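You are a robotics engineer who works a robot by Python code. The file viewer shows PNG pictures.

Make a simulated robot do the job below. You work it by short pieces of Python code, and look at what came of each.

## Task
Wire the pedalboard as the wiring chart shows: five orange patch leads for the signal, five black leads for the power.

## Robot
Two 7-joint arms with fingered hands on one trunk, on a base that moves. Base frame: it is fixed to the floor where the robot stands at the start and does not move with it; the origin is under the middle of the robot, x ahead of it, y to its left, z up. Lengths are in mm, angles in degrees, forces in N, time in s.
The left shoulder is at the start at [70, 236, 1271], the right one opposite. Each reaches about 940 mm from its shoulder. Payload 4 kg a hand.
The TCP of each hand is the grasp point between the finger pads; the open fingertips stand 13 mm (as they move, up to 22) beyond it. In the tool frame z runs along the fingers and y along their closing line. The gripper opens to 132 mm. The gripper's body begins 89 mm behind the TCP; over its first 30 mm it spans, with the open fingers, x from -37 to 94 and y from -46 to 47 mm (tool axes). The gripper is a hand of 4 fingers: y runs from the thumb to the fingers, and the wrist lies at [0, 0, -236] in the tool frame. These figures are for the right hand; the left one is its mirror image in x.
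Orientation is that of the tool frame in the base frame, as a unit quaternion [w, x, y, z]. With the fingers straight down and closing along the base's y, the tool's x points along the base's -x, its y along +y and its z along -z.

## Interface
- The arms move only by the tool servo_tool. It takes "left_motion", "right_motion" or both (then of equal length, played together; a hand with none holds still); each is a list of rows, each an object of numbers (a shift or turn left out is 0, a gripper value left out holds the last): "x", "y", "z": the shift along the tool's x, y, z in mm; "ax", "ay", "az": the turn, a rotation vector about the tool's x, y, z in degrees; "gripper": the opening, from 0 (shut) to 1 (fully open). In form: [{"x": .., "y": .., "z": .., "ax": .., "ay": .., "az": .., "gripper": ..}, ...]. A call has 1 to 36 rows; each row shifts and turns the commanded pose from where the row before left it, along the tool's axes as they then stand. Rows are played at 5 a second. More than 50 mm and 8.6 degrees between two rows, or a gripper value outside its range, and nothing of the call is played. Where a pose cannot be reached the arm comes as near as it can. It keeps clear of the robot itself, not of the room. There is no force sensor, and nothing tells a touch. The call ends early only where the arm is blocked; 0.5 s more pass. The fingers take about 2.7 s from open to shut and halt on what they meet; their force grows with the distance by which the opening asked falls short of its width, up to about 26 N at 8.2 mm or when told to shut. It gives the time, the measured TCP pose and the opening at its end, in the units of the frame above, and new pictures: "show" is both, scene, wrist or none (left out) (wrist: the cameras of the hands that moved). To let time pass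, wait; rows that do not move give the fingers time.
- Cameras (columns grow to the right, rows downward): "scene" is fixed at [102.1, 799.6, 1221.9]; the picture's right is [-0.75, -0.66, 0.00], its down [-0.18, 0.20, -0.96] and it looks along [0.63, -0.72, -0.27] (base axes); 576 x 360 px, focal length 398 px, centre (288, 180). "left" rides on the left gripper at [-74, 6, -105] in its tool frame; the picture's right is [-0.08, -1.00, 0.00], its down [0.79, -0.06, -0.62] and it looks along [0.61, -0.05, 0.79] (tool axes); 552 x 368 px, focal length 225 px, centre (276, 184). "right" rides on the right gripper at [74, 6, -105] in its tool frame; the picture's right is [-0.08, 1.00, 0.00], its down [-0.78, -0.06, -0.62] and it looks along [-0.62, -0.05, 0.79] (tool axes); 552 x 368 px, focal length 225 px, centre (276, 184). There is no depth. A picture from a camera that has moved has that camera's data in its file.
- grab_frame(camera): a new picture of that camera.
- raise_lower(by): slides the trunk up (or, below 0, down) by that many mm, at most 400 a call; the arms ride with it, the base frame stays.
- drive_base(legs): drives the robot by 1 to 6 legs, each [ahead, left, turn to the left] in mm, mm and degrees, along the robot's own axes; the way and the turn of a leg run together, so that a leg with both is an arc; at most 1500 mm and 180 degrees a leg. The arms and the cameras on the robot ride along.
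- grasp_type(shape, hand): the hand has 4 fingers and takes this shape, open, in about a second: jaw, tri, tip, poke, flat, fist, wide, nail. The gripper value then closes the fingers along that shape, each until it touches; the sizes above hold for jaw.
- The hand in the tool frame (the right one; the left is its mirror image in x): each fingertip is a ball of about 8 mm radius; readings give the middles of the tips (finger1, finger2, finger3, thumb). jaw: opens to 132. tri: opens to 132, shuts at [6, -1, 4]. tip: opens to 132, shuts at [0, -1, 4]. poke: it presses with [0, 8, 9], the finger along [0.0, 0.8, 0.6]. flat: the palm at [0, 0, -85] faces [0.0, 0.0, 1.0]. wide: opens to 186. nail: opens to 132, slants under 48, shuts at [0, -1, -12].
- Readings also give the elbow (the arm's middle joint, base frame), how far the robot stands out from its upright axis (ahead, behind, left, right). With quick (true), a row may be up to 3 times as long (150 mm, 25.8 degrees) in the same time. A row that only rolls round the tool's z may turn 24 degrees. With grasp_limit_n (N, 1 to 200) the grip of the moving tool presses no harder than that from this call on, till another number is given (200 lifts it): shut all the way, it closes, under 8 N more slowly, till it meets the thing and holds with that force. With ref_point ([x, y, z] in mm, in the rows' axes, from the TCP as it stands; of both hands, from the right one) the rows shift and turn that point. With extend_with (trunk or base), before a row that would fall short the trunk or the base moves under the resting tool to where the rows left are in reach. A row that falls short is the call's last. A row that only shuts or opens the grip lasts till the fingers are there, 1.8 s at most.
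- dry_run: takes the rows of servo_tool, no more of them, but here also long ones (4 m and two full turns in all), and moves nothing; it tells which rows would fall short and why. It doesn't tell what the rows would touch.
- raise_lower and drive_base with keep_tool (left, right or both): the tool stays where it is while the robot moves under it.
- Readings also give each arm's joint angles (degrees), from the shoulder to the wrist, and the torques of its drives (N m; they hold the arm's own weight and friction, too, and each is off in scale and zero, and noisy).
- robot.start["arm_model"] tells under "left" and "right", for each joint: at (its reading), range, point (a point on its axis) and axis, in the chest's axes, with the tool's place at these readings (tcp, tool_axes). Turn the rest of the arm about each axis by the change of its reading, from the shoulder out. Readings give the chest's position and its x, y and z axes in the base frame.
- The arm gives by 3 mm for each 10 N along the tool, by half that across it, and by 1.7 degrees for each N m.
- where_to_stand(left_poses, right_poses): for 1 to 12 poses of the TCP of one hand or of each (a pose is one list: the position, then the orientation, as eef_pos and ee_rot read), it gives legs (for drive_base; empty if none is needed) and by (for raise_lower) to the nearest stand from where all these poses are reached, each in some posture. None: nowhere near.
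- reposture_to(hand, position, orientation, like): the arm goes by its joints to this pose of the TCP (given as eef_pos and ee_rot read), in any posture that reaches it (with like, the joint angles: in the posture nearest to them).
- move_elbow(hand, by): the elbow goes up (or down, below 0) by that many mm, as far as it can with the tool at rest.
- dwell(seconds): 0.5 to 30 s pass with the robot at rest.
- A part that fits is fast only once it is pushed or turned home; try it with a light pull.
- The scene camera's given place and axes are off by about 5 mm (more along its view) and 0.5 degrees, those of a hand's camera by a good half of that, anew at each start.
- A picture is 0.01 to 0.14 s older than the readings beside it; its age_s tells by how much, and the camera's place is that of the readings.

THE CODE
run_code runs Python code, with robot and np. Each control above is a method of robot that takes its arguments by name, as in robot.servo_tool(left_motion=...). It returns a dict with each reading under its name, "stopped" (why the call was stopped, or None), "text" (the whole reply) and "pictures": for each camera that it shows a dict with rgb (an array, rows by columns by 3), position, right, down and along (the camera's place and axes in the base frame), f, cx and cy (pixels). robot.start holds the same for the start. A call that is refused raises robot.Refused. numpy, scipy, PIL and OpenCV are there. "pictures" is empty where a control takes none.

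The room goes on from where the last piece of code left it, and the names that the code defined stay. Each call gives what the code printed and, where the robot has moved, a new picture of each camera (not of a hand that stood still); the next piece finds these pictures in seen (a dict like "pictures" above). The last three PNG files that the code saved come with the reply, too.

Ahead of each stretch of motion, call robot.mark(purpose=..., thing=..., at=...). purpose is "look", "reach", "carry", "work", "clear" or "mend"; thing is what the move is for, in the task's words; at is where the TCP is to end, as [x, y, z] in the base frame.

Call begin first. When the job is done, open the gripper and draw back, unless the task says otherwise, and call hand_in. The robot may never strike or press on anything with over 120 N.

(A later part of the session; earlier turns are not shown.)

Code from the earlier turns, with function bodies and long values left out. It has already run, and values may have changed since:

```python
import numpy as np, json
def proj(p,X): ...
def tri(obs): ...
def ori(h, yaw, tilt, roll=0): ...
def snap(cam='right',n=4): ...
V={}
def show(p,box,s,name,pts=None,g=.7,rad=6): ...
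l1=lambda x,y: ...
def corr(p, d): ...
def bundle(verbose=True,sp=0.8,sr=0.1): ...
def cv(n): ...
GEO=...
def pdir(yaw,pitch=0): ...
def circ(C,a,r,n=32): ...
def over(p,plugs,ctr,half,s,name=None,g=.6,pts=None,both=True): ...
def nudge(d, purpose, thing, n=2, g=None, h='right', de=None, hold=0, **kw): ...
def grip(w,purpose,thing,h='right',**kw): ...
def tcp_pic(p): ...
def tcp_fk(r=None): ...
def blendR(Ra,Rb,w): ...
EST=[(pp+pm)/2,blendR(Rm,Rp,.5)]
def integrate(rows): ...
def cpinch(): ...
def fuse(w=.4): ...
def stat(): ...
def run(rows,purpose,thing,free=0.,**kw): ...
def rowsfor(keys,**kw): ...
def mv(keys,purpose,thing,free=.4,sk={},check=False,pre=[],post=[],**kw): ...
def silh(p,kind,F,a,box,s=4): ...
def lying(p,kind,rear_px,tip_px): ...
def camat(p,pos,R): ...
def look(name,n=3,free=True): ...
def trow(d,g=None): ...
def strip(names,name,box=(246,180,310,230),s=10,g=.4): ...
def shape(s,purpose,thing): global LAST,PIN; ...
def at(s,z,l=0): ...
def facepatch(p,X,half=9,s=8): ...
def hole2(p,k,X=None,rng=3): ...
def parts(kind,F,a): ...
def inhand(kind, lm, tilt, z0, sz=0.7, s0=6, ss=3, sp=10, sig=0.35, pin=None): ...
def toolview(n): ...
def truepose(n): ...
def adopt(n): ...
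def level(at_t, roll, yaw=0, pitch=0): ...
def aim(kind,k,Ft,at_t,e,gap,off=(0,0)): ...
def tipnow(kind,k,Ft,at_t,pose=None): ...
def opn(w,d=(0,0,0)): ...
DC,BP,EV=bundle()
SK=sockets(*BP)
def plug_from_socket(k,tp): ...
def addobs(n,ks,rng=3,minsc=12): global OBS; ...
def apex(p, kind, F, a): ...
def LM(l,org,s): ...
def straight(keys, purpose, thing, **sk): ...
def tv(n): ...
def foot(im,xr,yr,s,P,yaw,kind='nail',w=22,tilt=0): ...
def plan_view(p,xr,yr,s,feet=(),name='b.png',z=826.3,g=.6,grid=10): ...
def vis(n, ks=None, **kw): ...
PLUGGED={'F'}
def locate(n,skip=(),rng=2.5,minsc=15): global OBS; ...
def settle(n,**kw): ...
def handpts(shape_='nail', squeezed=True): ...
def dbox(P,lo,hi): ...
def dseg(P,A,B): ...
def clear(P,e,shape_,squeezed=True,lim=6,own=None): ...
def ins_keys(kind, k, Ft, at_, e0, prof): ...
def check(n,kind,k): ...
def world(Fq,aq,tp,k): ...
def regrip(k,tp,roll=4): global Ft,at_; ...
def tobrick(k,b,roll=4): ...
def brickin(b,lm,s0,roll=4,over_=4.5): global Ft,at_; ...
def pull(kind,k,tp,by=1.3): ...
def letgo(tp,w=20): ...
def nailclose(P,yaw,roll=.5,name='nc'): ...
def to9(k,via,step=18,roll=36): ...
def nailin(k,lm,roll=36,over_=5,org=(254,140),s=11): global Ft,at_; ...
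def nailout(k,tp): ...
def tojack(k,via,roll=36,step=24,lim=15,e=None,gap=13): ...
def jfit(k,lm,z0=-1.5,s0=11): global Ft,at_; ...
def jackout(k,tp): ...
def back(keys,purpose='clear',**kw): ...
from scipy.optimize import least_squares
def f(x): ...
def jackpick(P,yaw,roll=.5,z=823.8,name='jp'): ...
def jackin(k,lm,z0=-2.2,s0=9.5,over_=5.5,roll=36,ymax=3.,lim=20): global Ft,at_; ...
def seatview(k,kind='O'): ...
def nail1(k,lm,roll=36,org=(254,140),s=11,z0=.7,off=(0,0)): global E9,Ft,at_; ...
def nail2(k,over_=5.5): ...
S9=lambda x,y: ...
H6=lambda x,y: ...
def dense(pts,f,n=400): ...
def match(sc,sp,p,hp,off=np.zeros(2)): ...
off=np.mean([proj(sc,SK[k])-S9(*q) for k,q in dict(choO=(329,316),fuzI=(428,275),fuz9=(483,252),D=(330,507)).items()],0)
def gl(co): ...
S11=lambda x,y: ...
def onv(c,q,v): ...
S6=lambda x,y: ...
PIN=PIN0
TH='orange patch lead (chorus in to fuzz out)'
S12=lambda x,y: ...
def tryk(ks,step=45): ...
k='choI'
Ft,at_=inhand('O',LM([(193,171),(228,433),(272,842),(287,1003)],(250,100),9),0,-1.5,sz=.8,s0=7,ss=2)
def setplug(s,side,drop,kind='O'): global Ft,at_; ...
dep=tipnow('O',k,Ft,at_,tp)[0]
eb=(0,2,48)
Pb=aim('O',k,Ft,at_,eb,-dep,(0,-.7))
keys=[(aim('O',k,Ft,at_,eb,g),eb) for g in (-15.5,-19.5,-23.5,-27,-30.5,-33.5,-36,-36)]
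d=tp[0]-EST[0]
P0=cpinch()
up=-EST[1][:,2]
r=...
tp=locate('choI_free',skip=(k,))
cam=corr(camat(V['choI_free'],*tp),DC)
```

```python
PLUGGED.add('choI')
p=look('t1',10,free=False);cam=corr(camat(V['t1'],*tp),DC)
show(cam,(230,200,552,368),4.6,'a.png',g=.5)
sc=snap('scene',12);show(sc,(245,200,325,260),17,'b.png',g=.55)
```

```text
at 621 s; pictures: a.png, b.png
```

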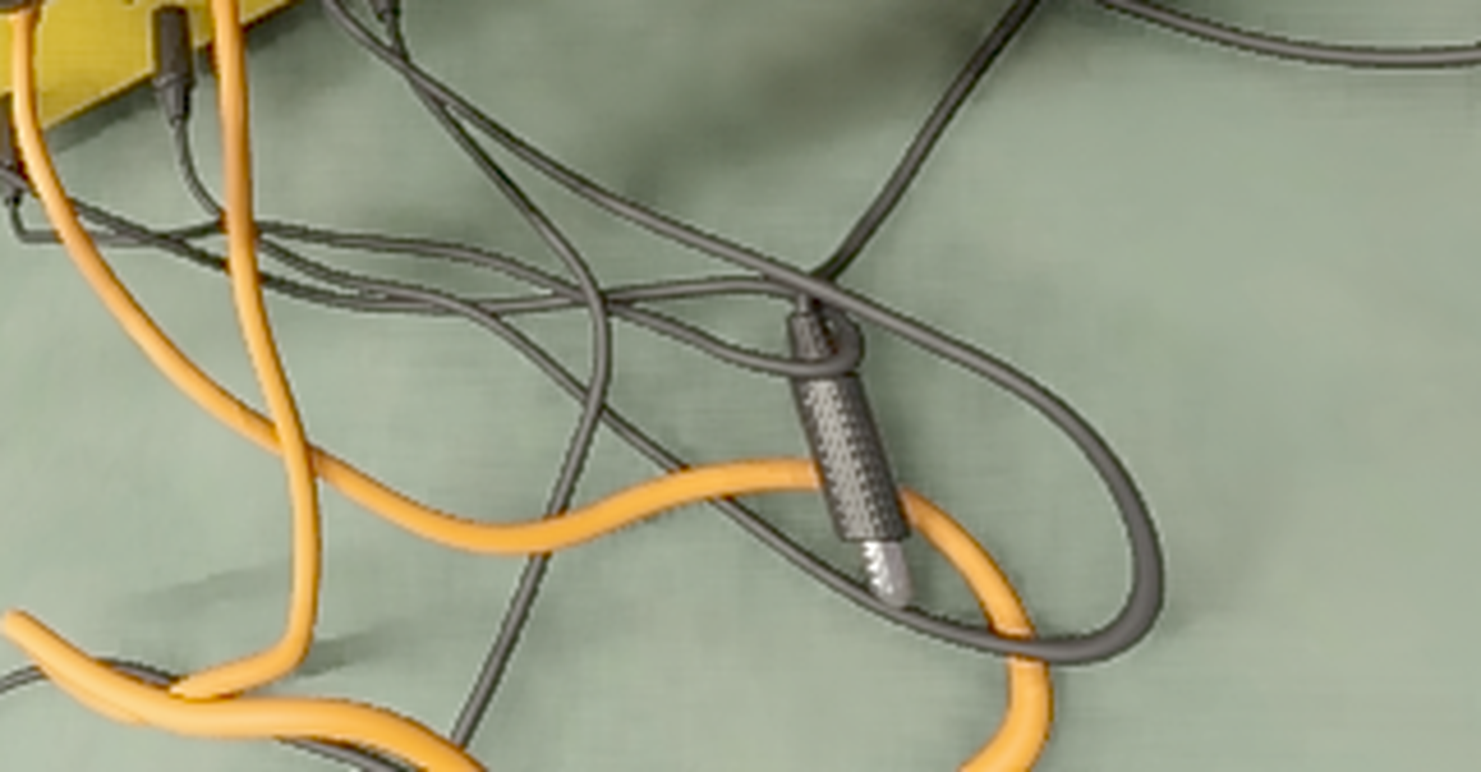

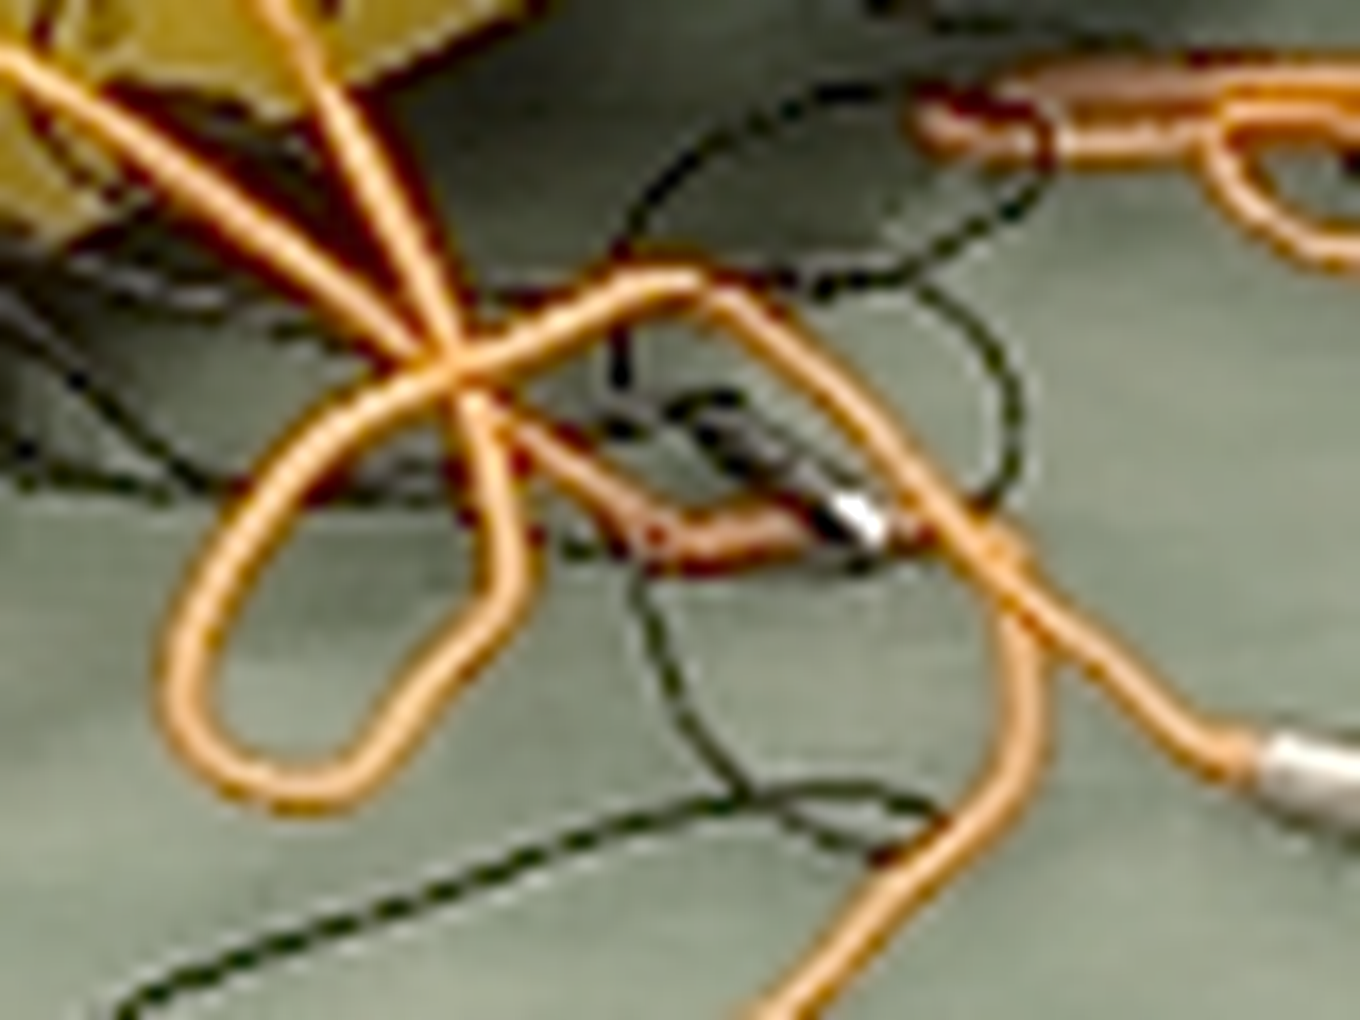

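```python
T1=lambda x,y:np.array([230+x/4.6,200+y/4.6]);S17=lambda x,y:np.array([245+x/17,200+y/17])+off
cam1=cam
for n_,h,s_ in [('tip',(890,592),(868,530)),('front',(872,540),(835,505)),('bootend',(805,315),(688,422))]:
    X,res=tri([(cam1,*T1(*h)),(sc,*S17(*s_))]);print(n_,X,res)
c2=corr(camat(V['choI_s'],*V['choI_s']['true']),DC)
for n_,h,s_ in [('front',(872,540),(1237,845)),('rear',(826,378),(1185,728)),('bootend',(805,315),(1163,660))]:
    X,res=tri([(cam1,*T1(*h)),(c2,s_[0]/2.4,s_[1]/2.4)]);print(n_,X,res)
```

```text
tip [702.06 -46.99 827.49] [0.4, 0.4]
front [708.46 -48.08 829.74] [0.2, 0.2]
bootend [739.14 -54.41 834.94] [1.3, 1.3]
front [708.4  -48.33 829.24] [0.2, 0.2]
rear [727.18 -52.98 845.86] [1.2, 1.2]
bootend [739.41 -54.12 838.01] [0.2, 0.2]
at 621 s; pictures: none, as the robot has not moved
```

```python
TH='black power lead (D to fuzz 9V)'
e=(168,-12,3);up=-ori('right',*e)[:,2];Pd=np.array([720.8,-50.6,832.4])
r=mv([((715,-55,965),(60,0,18)),((700,-55,935),(150,-8,6)),(Pd+42*up,e)],'reach',TH,step=38,g=20/132,check=True)
p=look('d1a',6);tp=locate('d1a') if False else None
show(p,(0,0,552,368),2.6,'a.png',g=.5,pts={'P':Pd})
plan_view(tv('d1a'),(650,790),(-190,20),6,[((Pd[0],Pd[1]),168,'nail',20)],name='c.png',g=.5,z=832)
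```

```text
t 627.8 | pinch [712.3  -45.53 873.07] meas-cmd [-0.4   1.15 -0.35] ypr [168.11 -11.97   3.02] d [0.11 0.03 0.02] w 21.5 | q [81, 47, -124, 102, -53, -26, -94] tq [16.24, 2.19, 6.43, 1.24, -0.17, -0.19, 0.06]
at 628 s; pictures: scene, right, a.png, c.png
```

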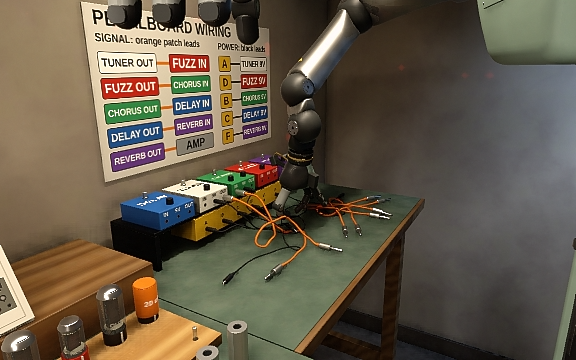

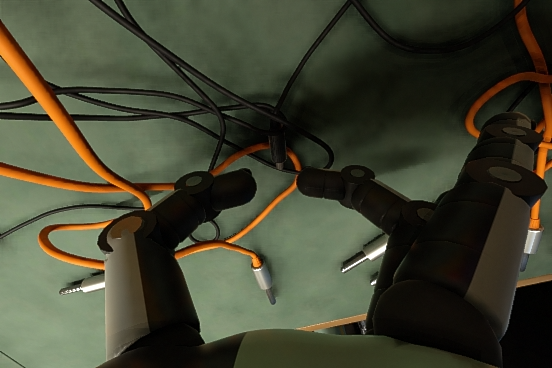

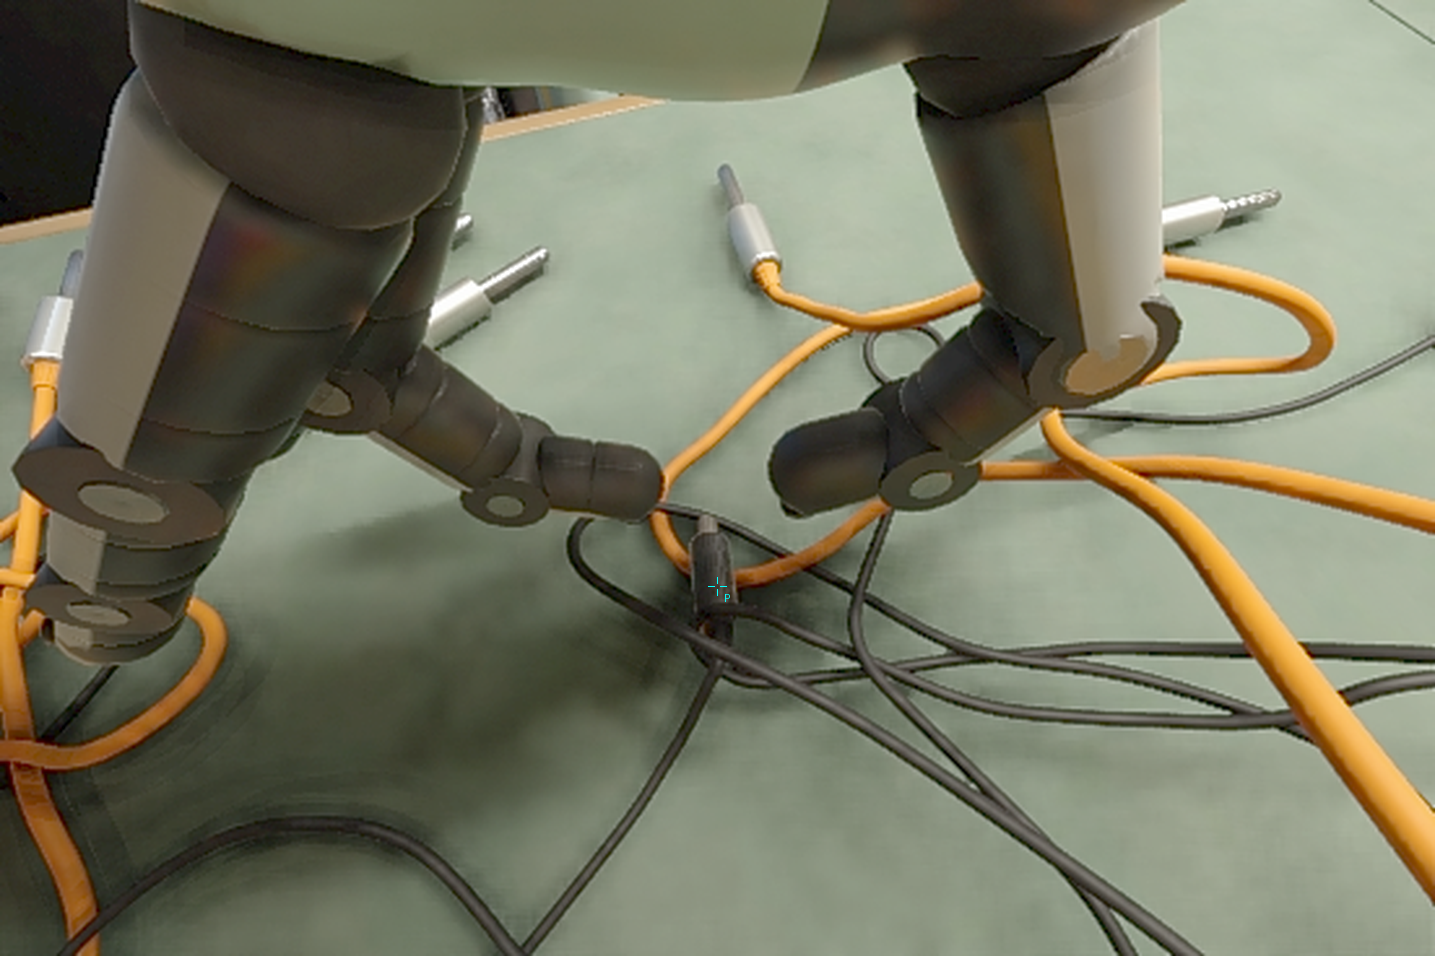

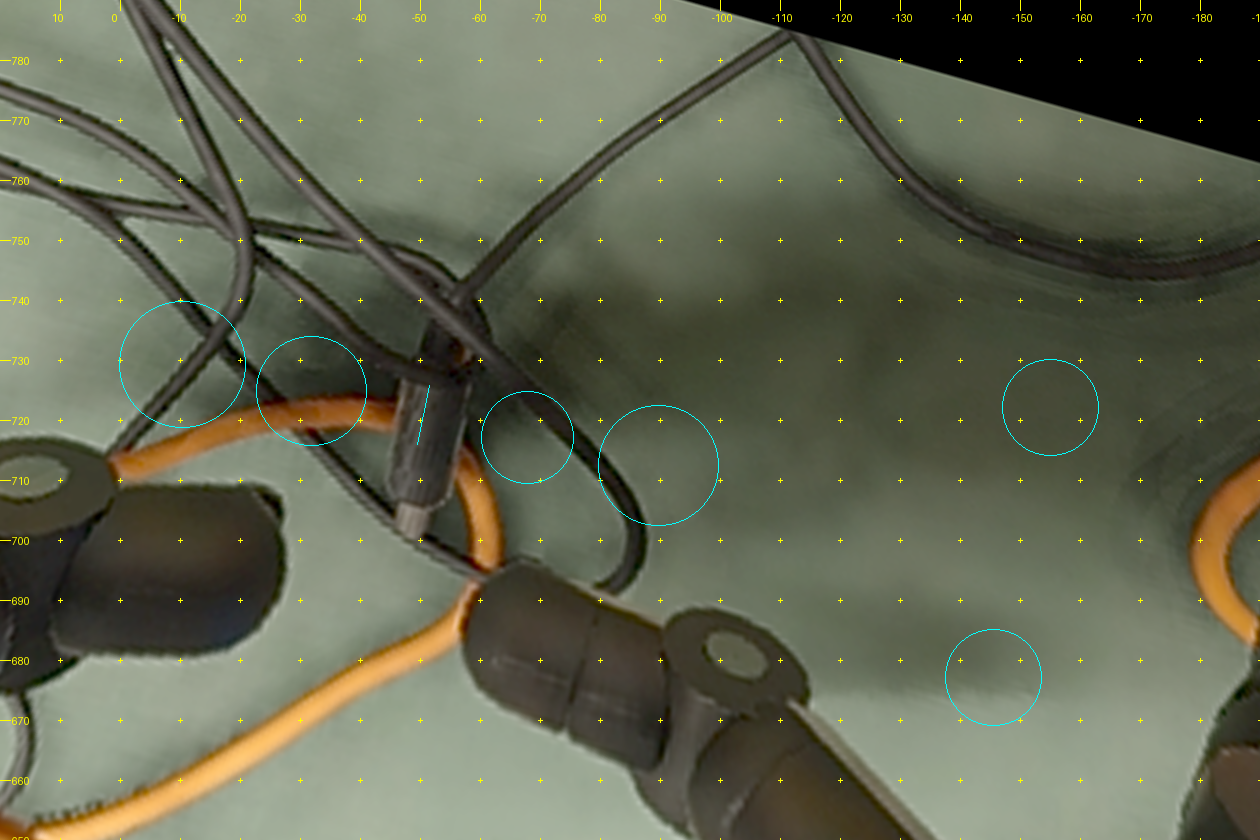

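```python
Pd=np.array([719.8,-51.5,831.6])
r=mv([(Pd,e)],'reach',TH,n=5,g=18/132,sk=dict(grasp_limit_n=5))
look('d1b',3,free=False)
r=run([dict(gripper=0.),dict(x=0.)],'reach',TH,grasp_limit_n=5);print(r['right_fingertips'])
look('d1c',3,free=False)
strip(['d1b','d1c'],'a.png',box=(226,140,326,250),s=7,g=.4)
```

```text
t 629.3 | pinch [719.92 -50.38 830.87] meas-cmd [ 0.12  1.13 -0.73] ypr [168.12 -11.97   2.9 ] d [ 0.12  0.03 -0.1 ] w 18.2 | q [76, 45, -124, 95, -47, -26, -99] tq [15.36, 3.6, 5.03, 1.2, -0.38, -0.19, -0.02]
t 630.6 | pinch [719.44 -51.28 831.36] meas-cmd [-0.41 -0.24  0.06] ypr [168.1  -11.97   3.13] d [0.05 0.02 0.17] w 4.2 | q [76, 45, -124, 95, -47, -26, -99] tq [15.19, 3.16, 5.23, 0.89, -0.47, -0.04, 0.03]
[[22.9, 95.1, -5.7], [-0.6, 7.8, -10.7], [-23.0, 95.4, -7.0], [-0.4, -15.7, -12.2]]
at 631 s; pictures: scene, right, a.png
```

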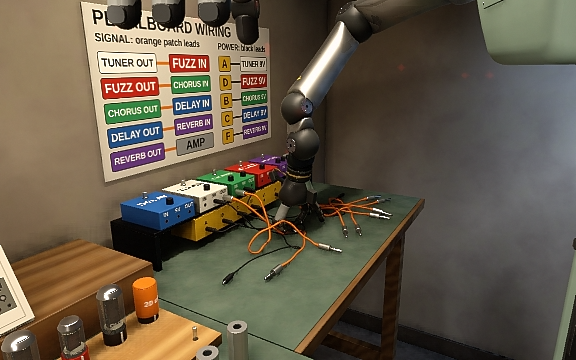

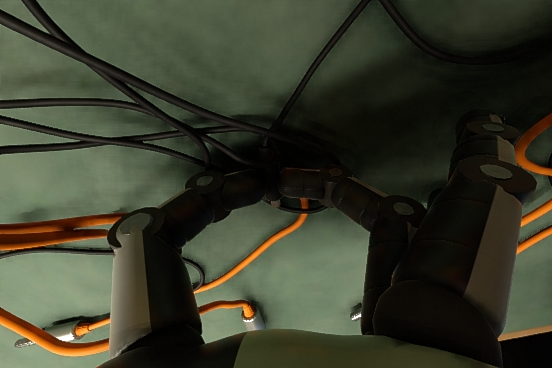

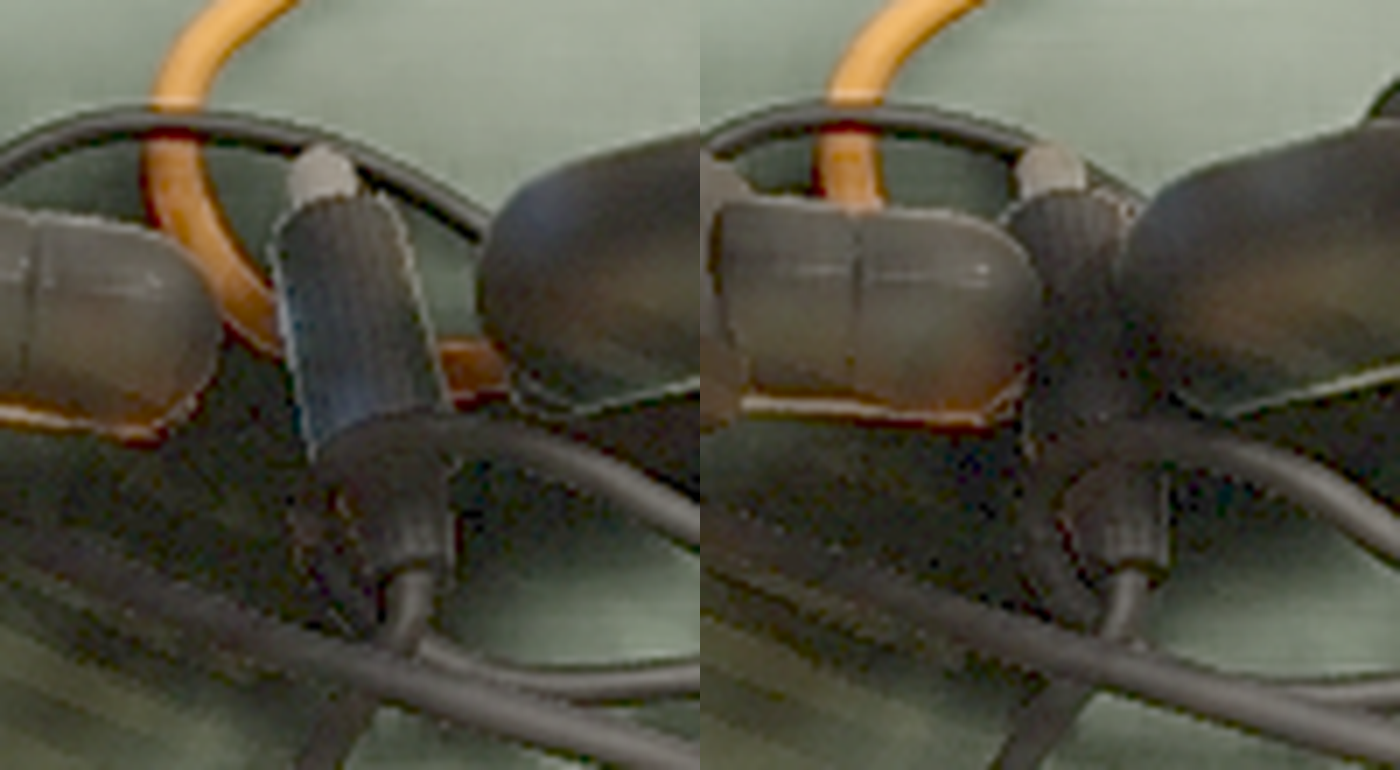

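```python
r=run([trow([-2,0,4]),trow([-4,0,7]),trow([-6,0,8]),trow([-6,0,9])],'carry',TH,free=.4,grasp_limit_n=6);print(r['right_fingertips'])
p=look('d1d',4);show(p,(0,0,552,368),2.6,'b.png',g=.45);show(p,(254,140,304,225),11,'a.png',g=.4)
```

```text
t 631.9 | pinch [701.41 -53.37 860.16] meas-cmd [-0.44 -2.35  0.86] ypr [168.1  -11.97   3.13] d [0.05 0.02 0.17] w 3.3 | q [78, 48, -124, 103, -52, -28, -95] tq [15.82, 2.9, 6.64, 1.6, -0.28, -0.13, 0.03]
[[23.0, 83.4, 0.7], [-0.6, 7.8, -10.7], [-23.7, 84.6, -0.8], [-0.4, -15.7, -12.2]]
at 632 s; pictures: scene, right, b.png, a.png
```

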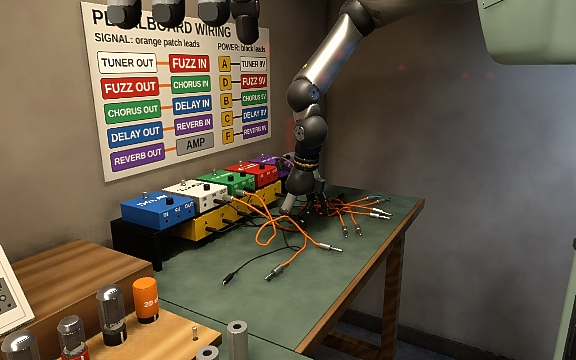

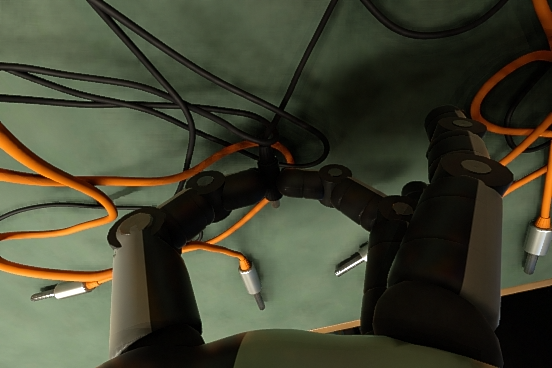

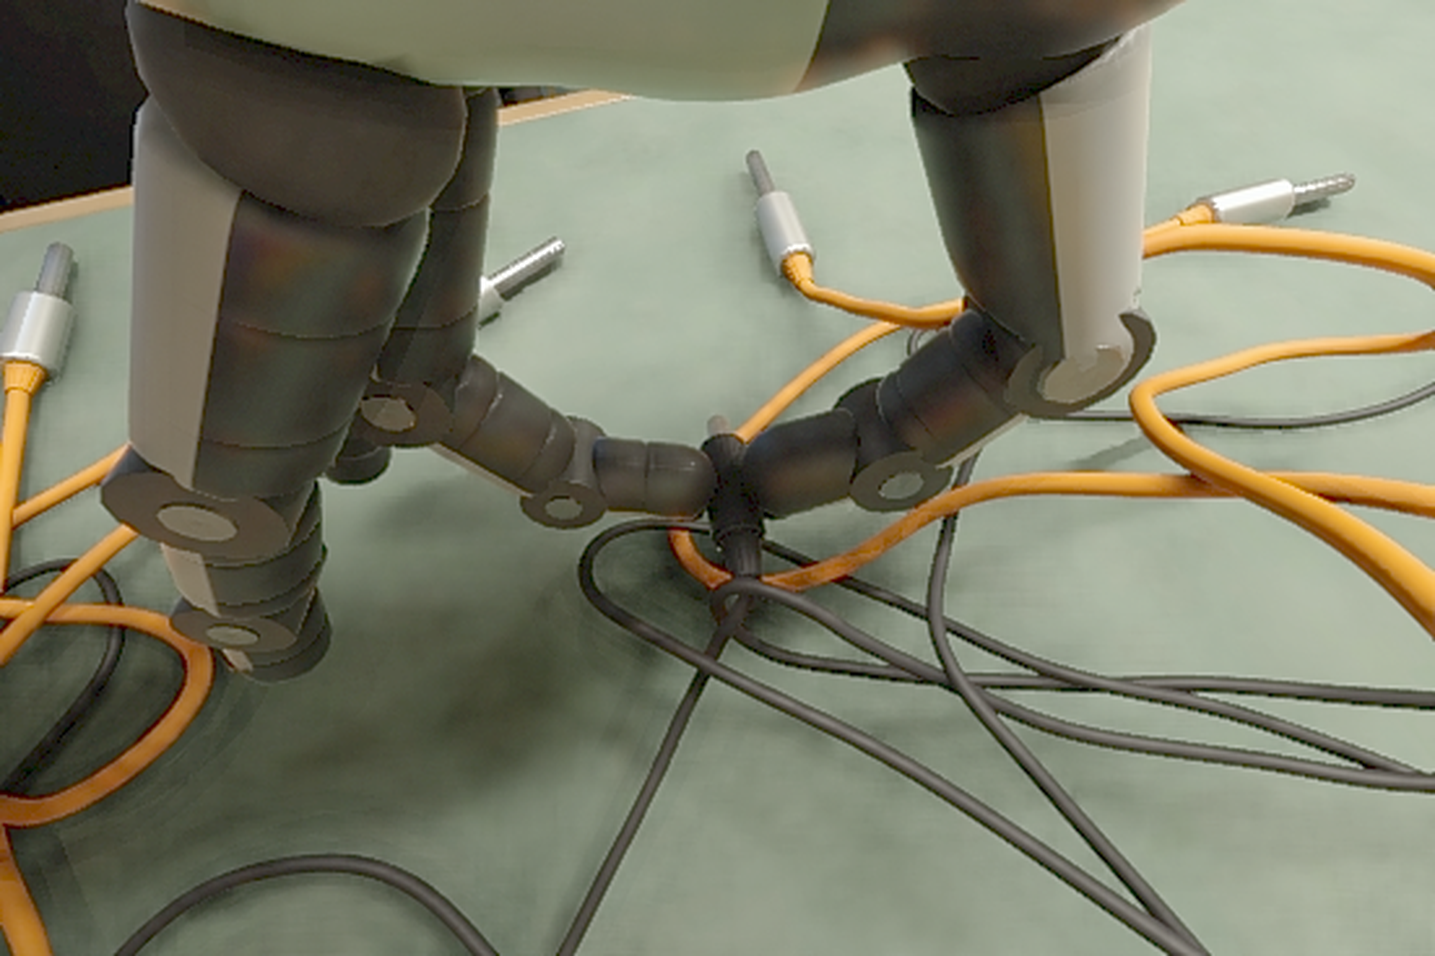

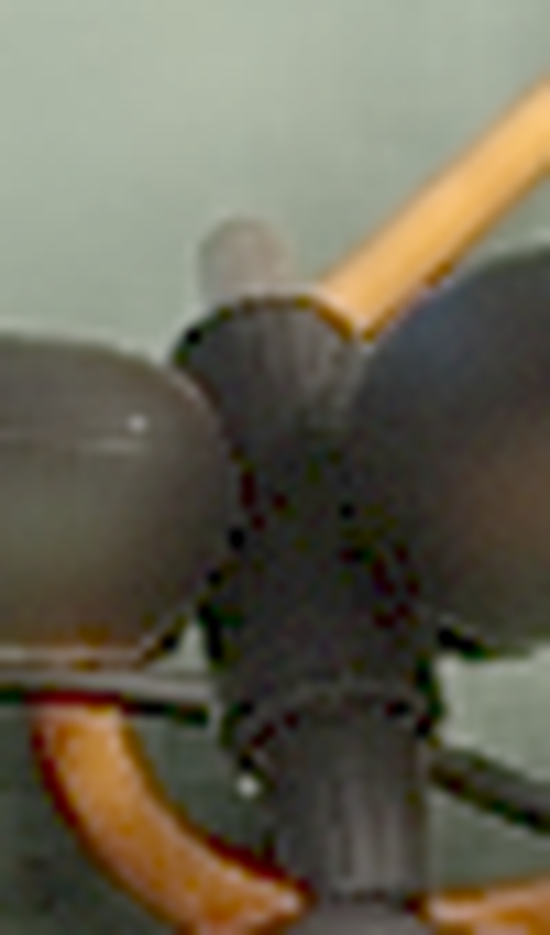

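```python
r=mv([((662,-85,882),(164,-6,3)),((640,-165,915),(125,0,5))],'carry',TH,step=24,check=True,sk=dict(grasp_limit_n=9));print(r['right_fingertips'])
p=look('d1e',4);show(p,(0,0,552,368),2.6,'a.png',g=.5)
show(snap('scene',6),(205,150,365,300),7,'b.png',g=.6)
```

```text
t 635.1 | pinch [ 640.09 -165.42  913.29] meas-cmd [ 0.07 -0.38 -1.71] ypr [124.92   0.38   4.85] d [-0.08  0.38 -0.15] w 0.0 | q [84, 71, -122, 112, -60, -12, -66] tq [11.89, 2.05, 6.57, 1.66, -0.34, 0.07, 0.01]
[[22.7, 78.0, 3.9], [0.2, 1.7, -11.3], [-23.8, 78.2, 4.3], [0.5, -10.2, -13.0]]
at 635 s; pictures: scene, right, a.png, b.png
```

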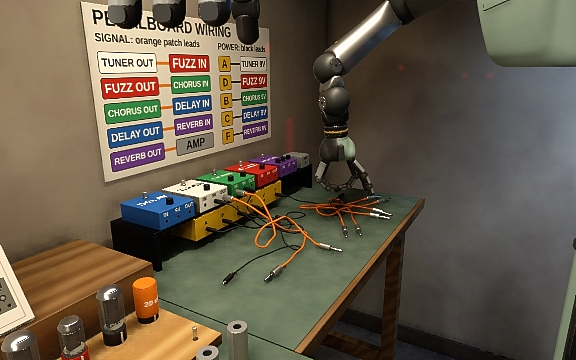

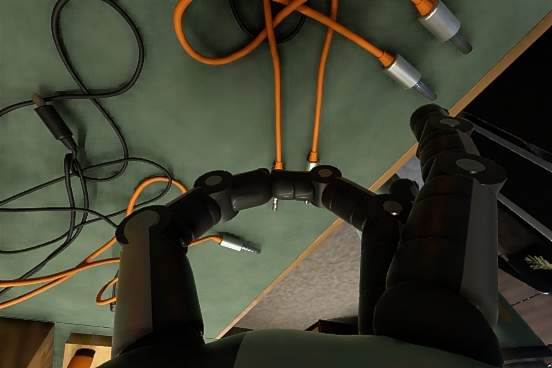

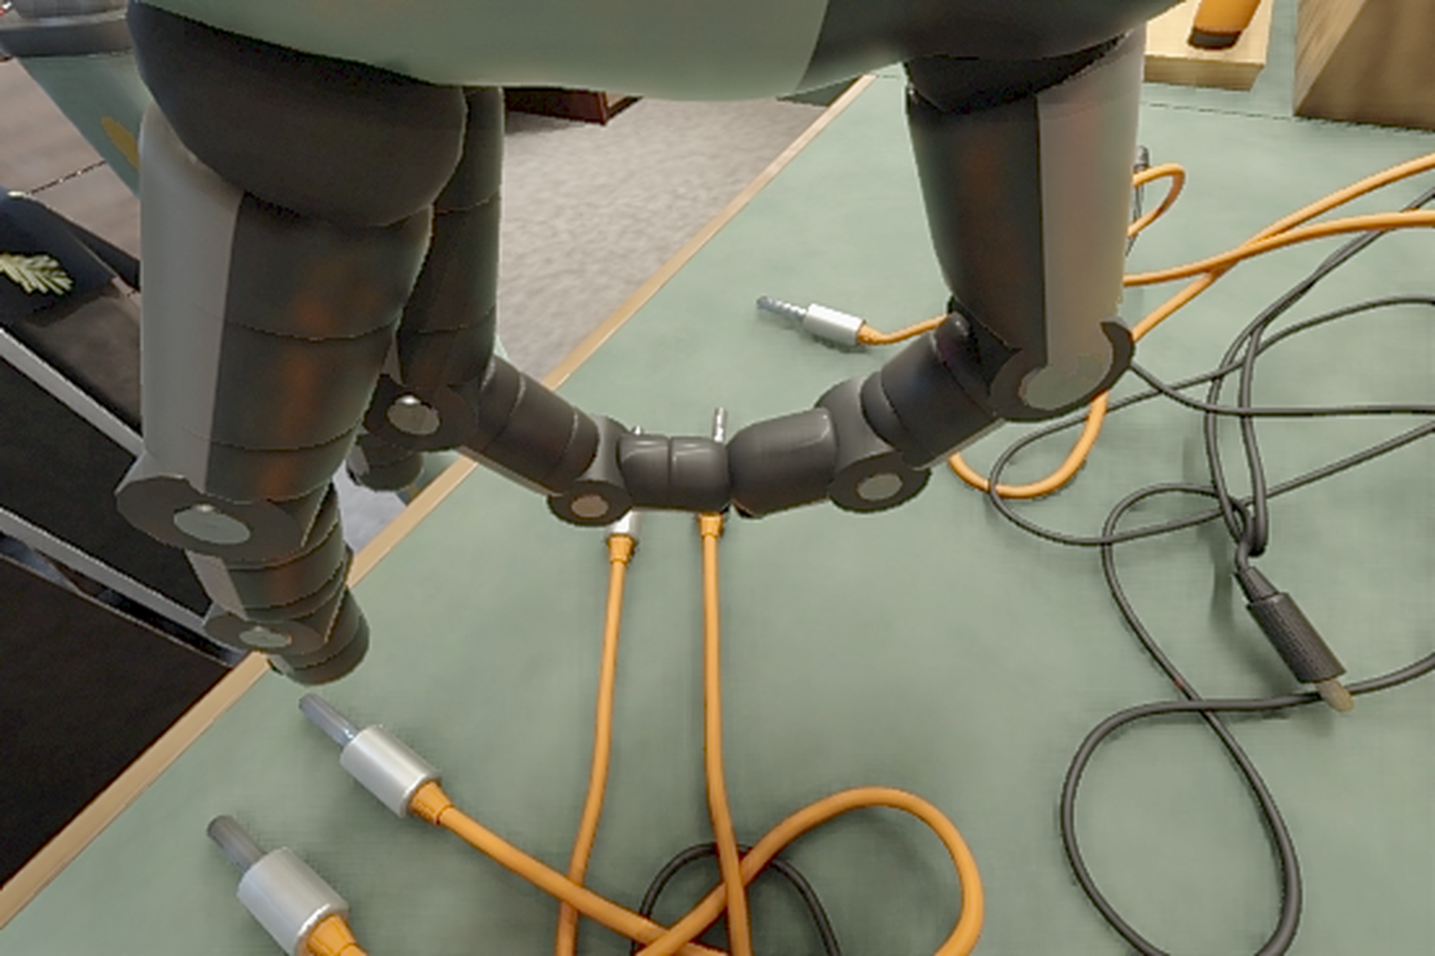

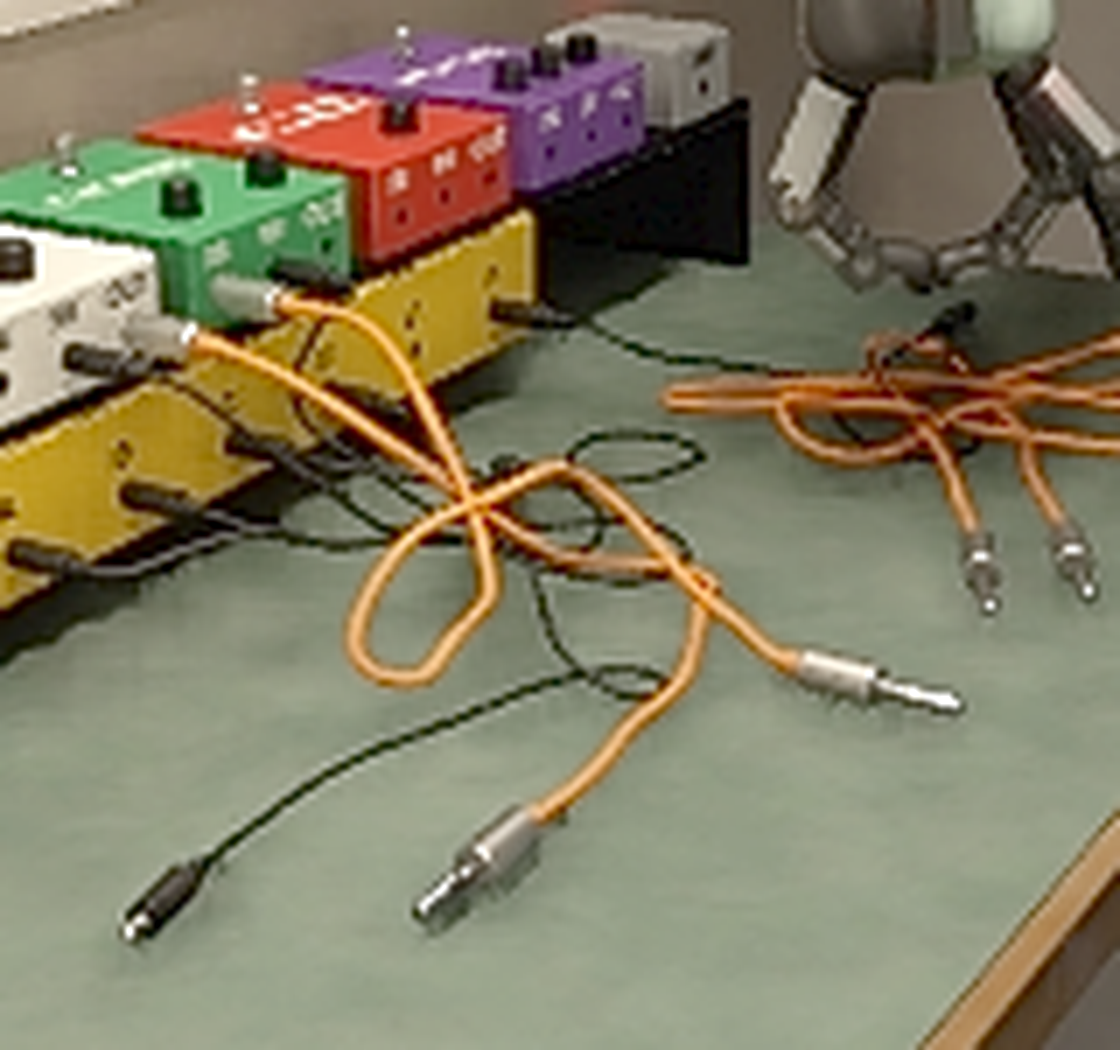

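```python
p=look('d1e',14);show(p,(400,110,552,290),7,'a.png',g=.45)
sc=snap('scene',16);show(sc,(235,190,315,250),17,'b.png',g=.5)
```

```text
at 635 s; pictures: a.png, b.png
```

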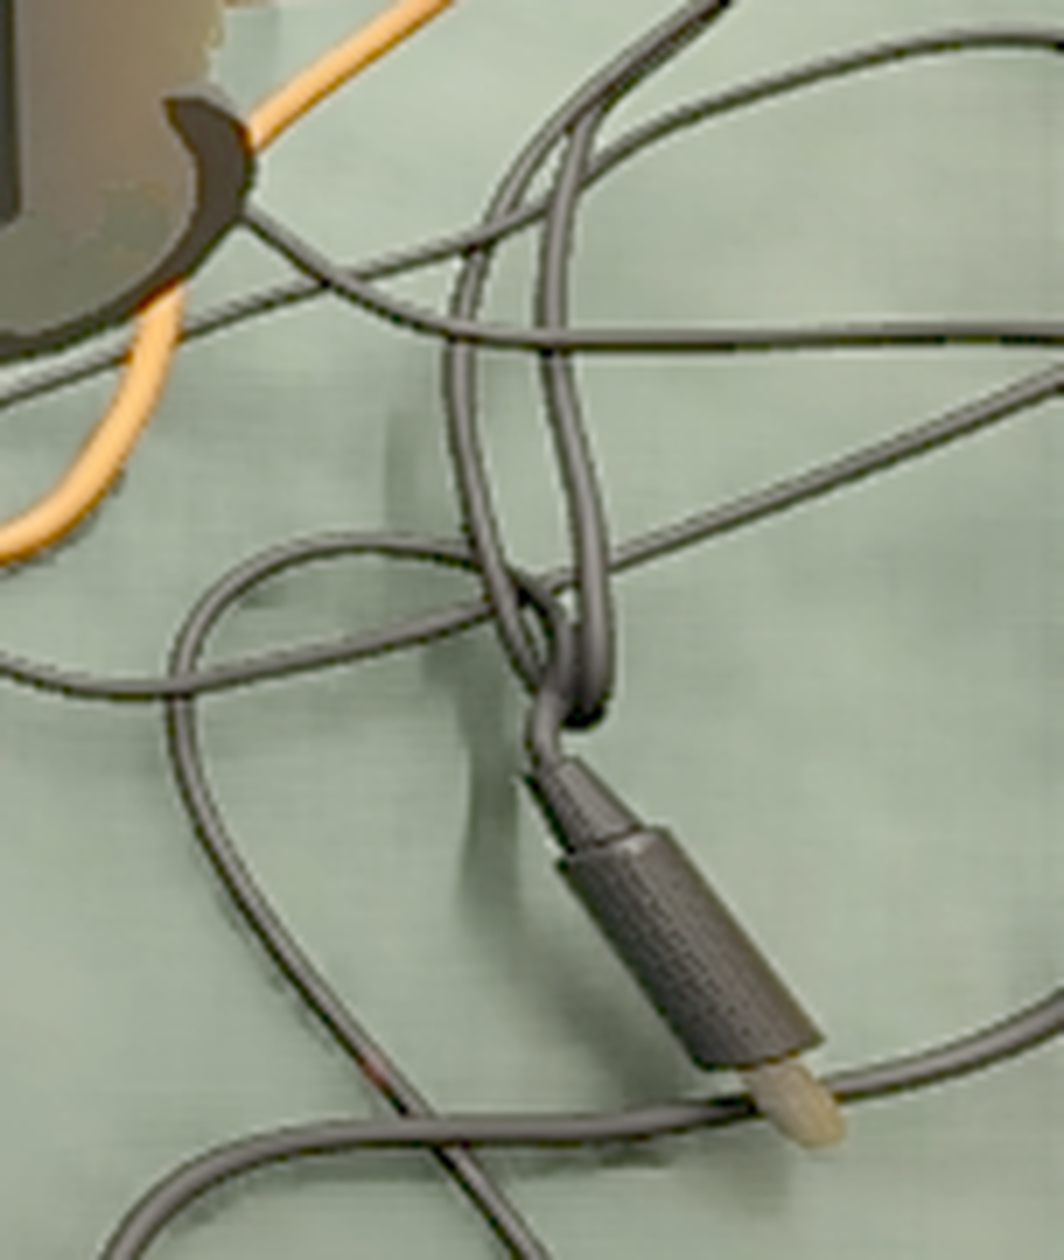

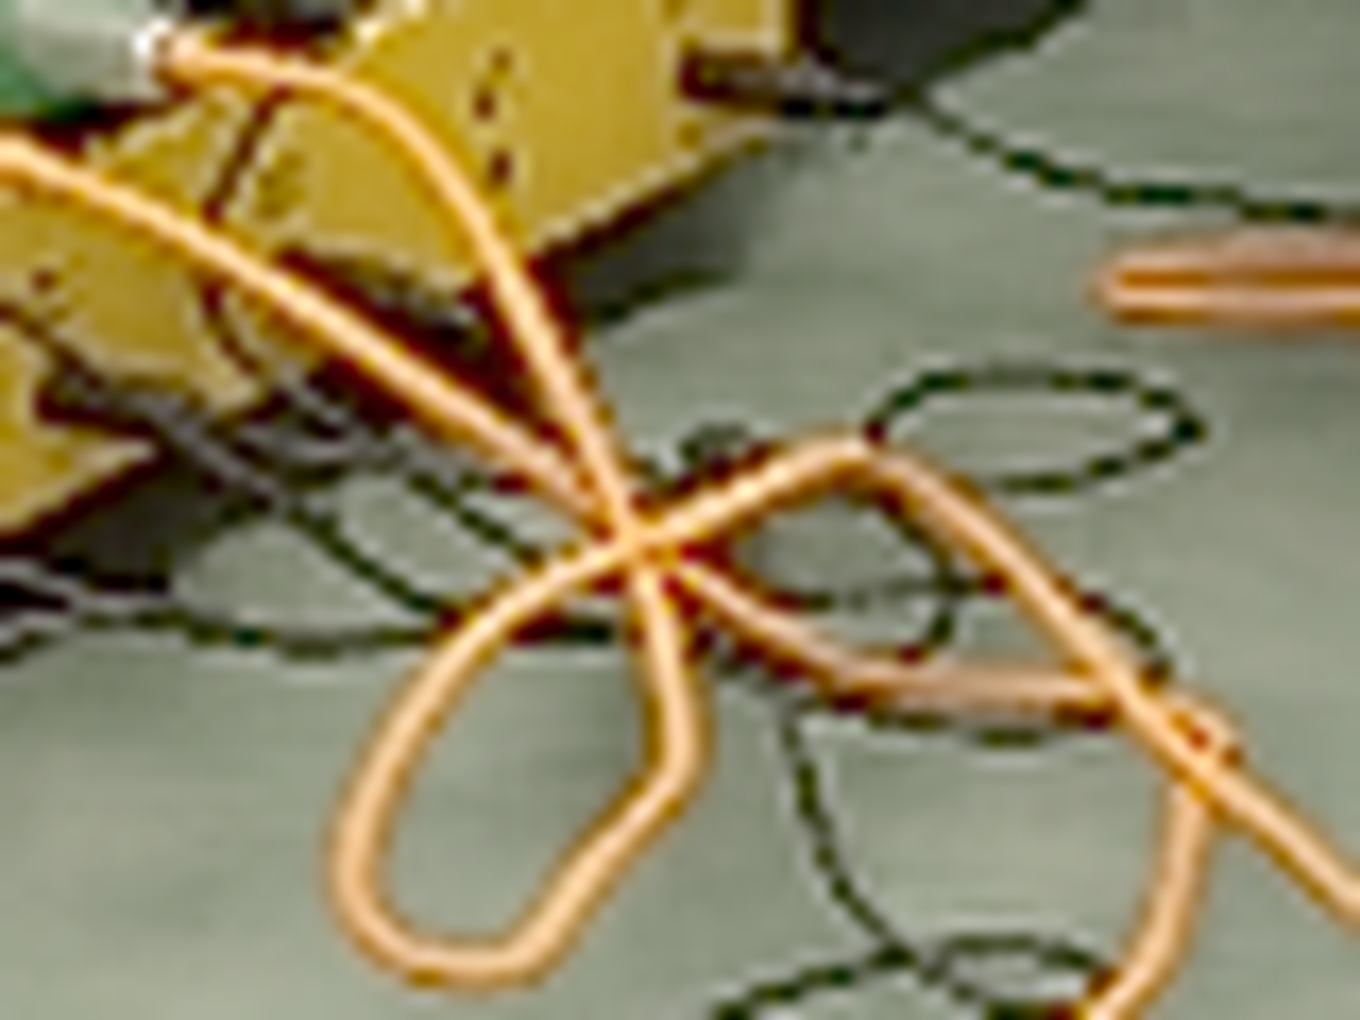

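```python
camE=tv('d1e');E7=lambda x,y:np.array([400+x/7,110+y/7])
lmE=dict(bootend=(548,762),rear=(612,842),front=(762,1052),tip=(815,1128))
def kfit(obs,x0,zprior=None):
    sdist=dict(bootend=-32.6,rear=-23.7,front=0,tip=7.5)
    def f(x):
        a_=pdir(x[3],x[4]);res=[(proj(c,x[:3]+a_*sdist[n])-q) for c,n,q in obs]
        return np.r_[np.ravel(res),[(x[2]-zprior[0])/zprior[1]] if zprior else []]
    s=least_squares(f,x0);print('front',s.x[:3].round(1),'yaw,pitch',s.x[3:].round(1),'res',s.fun.round(1),'sd',np.sqrt(np.diag(np.linalg.inv(s.jac.T@s.jac))).round(1)*.5);return s.x
obsE=[(camE,n,E7(*q)) for n,q in lmE.items()]
for z0 in (835,845,855):x=kfit(obsE,[780,-80,z0,-20,-15],(z0,2))
print(proj(sc,x[:3]),(proj(sc,x[:3])-off-[235,190])*17)
```

```text
front [787.6 -97.6 835.1] yaw,pitch [-38.1 -17.8] res [ 0.6  0.3 -0.7 -0.3  0.1  0.3  0.  -0.2  0.1] sd [0.6  0.8  1.   3.45 3.1 ]
front [ 781.8 -104.9  845. ] yaw,pitch [-28.3 -26.5] res [ 0.4  0.1 -0.6 -0.2  0.2  0.5 -0.1 -0.4  0. ] sd [0.6  0.75 1.   1.6  1.1 ]
front [ 775.9 -112.1  855. ] yaw,pitch [-21.5 -31.5] res [ 0.3 -0.1 -0.5 -0.1  0.3  0.6 -0.1 -0.5 -0. ] sd [0.6  0.75 1.   1.25 0.75]
[284.24 208.93] [835.11 310.24]
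at 635 s; pictures: none, as the robot has not moved
```

```python
e=(146,-12,3)
r=mv([((700,-125,925),(138,-6,4)),((762,-84,893),e)],'mend',TH,step=26,g=22/132,gspan=(0,.6),check=True,sk=dict(grasp_limit_n=200))
p=look('d1f',8);show(p,(0,0,552,368),2.6,'a.png',g=.45)
```

```text
t 637.4 | pinch [760.05 -83.31 890.16] meas-cmd [-1.98  0.69 -2.84] ypr [145.8  -11.91   3.2 ] d [-0.2   0.09  0.2 ] w 20.6 | q [83, 48, -121, 94, -59, -19, -79] tq [16.6, 1.76, 6.98, 0.24, -0.26, -0.25, 0.11]
at 637 s; pictures: scene, right, a.png
```

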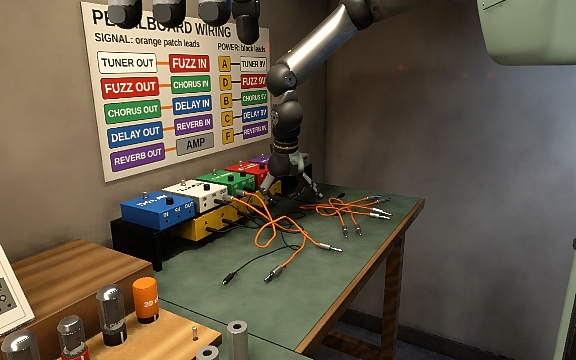

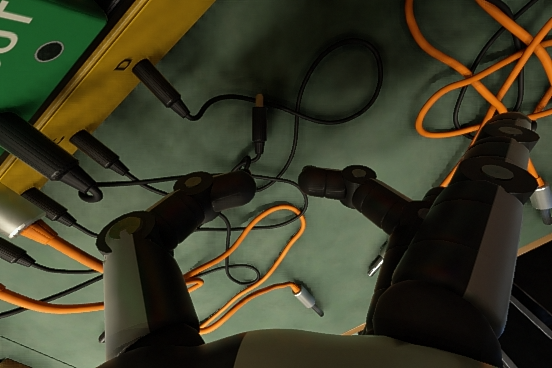

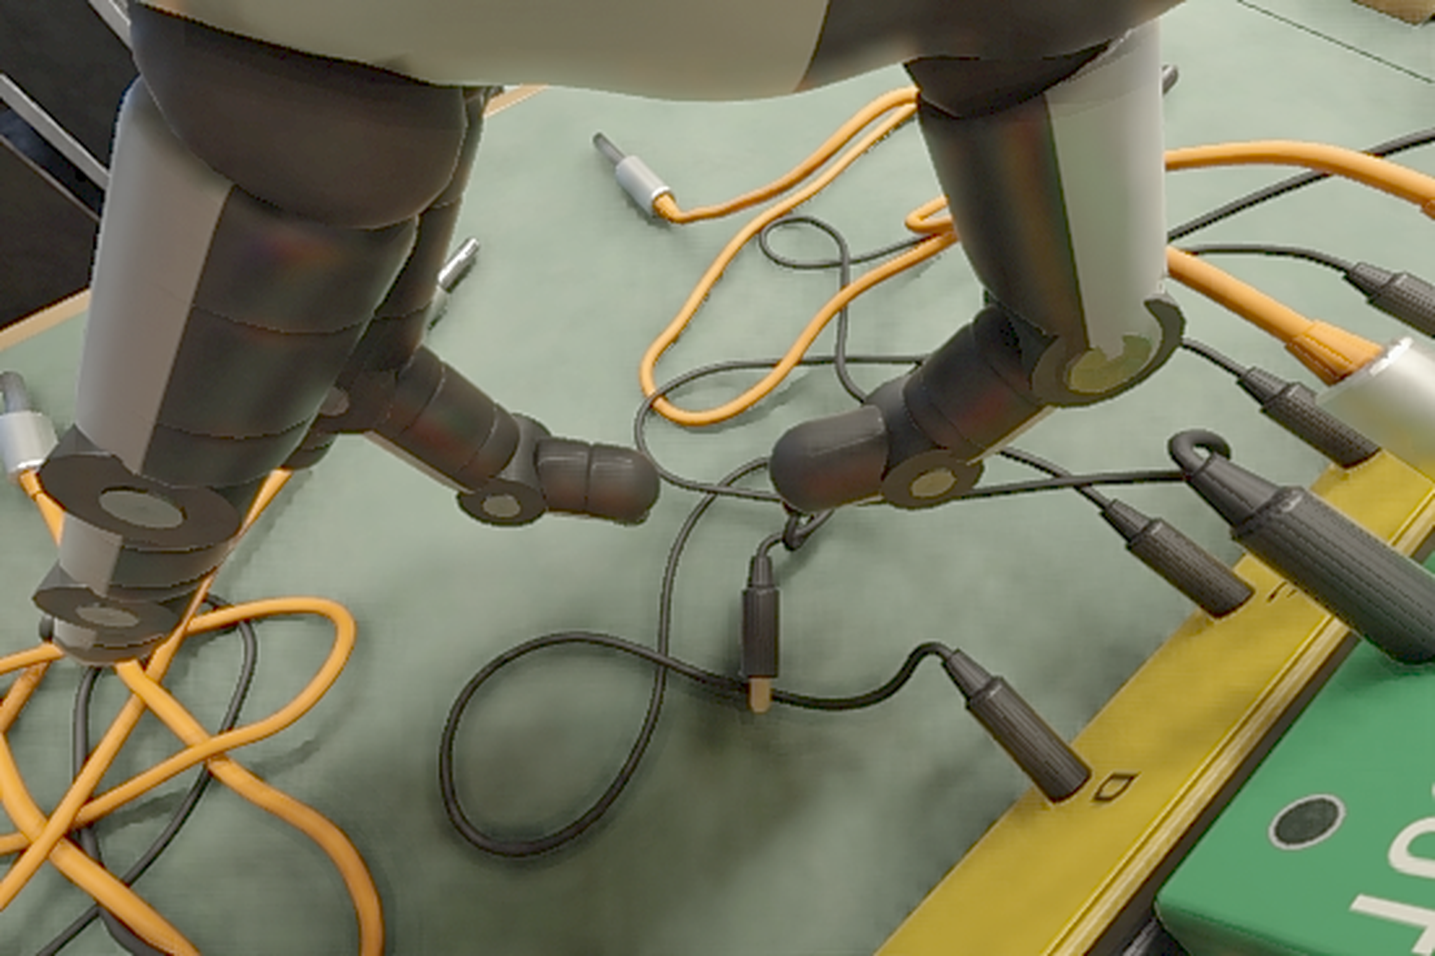

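```python
camF=tv('d1f');show(camF,(265,190,335,285),11,'a.png',g=.45)
F26=lambda x,y:np.array([x/2.6,y/2.6])
obsF=[(camF,n,F26(*q)) for n,q in dict(bootend=(763,556),rear=(761,590),front=(759,677),tip=(760,706)).items()]
x=kfit(obsE+obsF,[783,-100,840,-30,-20])
```

```text
front [789.5 -95.2 831.9] yaw,pitch [-41.2 -14.4] res [ 0.8  0.8 -0.6 -0.1  0.2  0.2  0.1 -0.4 -0.3  0.8  0.2 -0.3  0.2 -0.4 -0.4 -0.6] sd [0.15 0.2  0.35 0.65 0.95]
at 637 s; pictures: a.png
```

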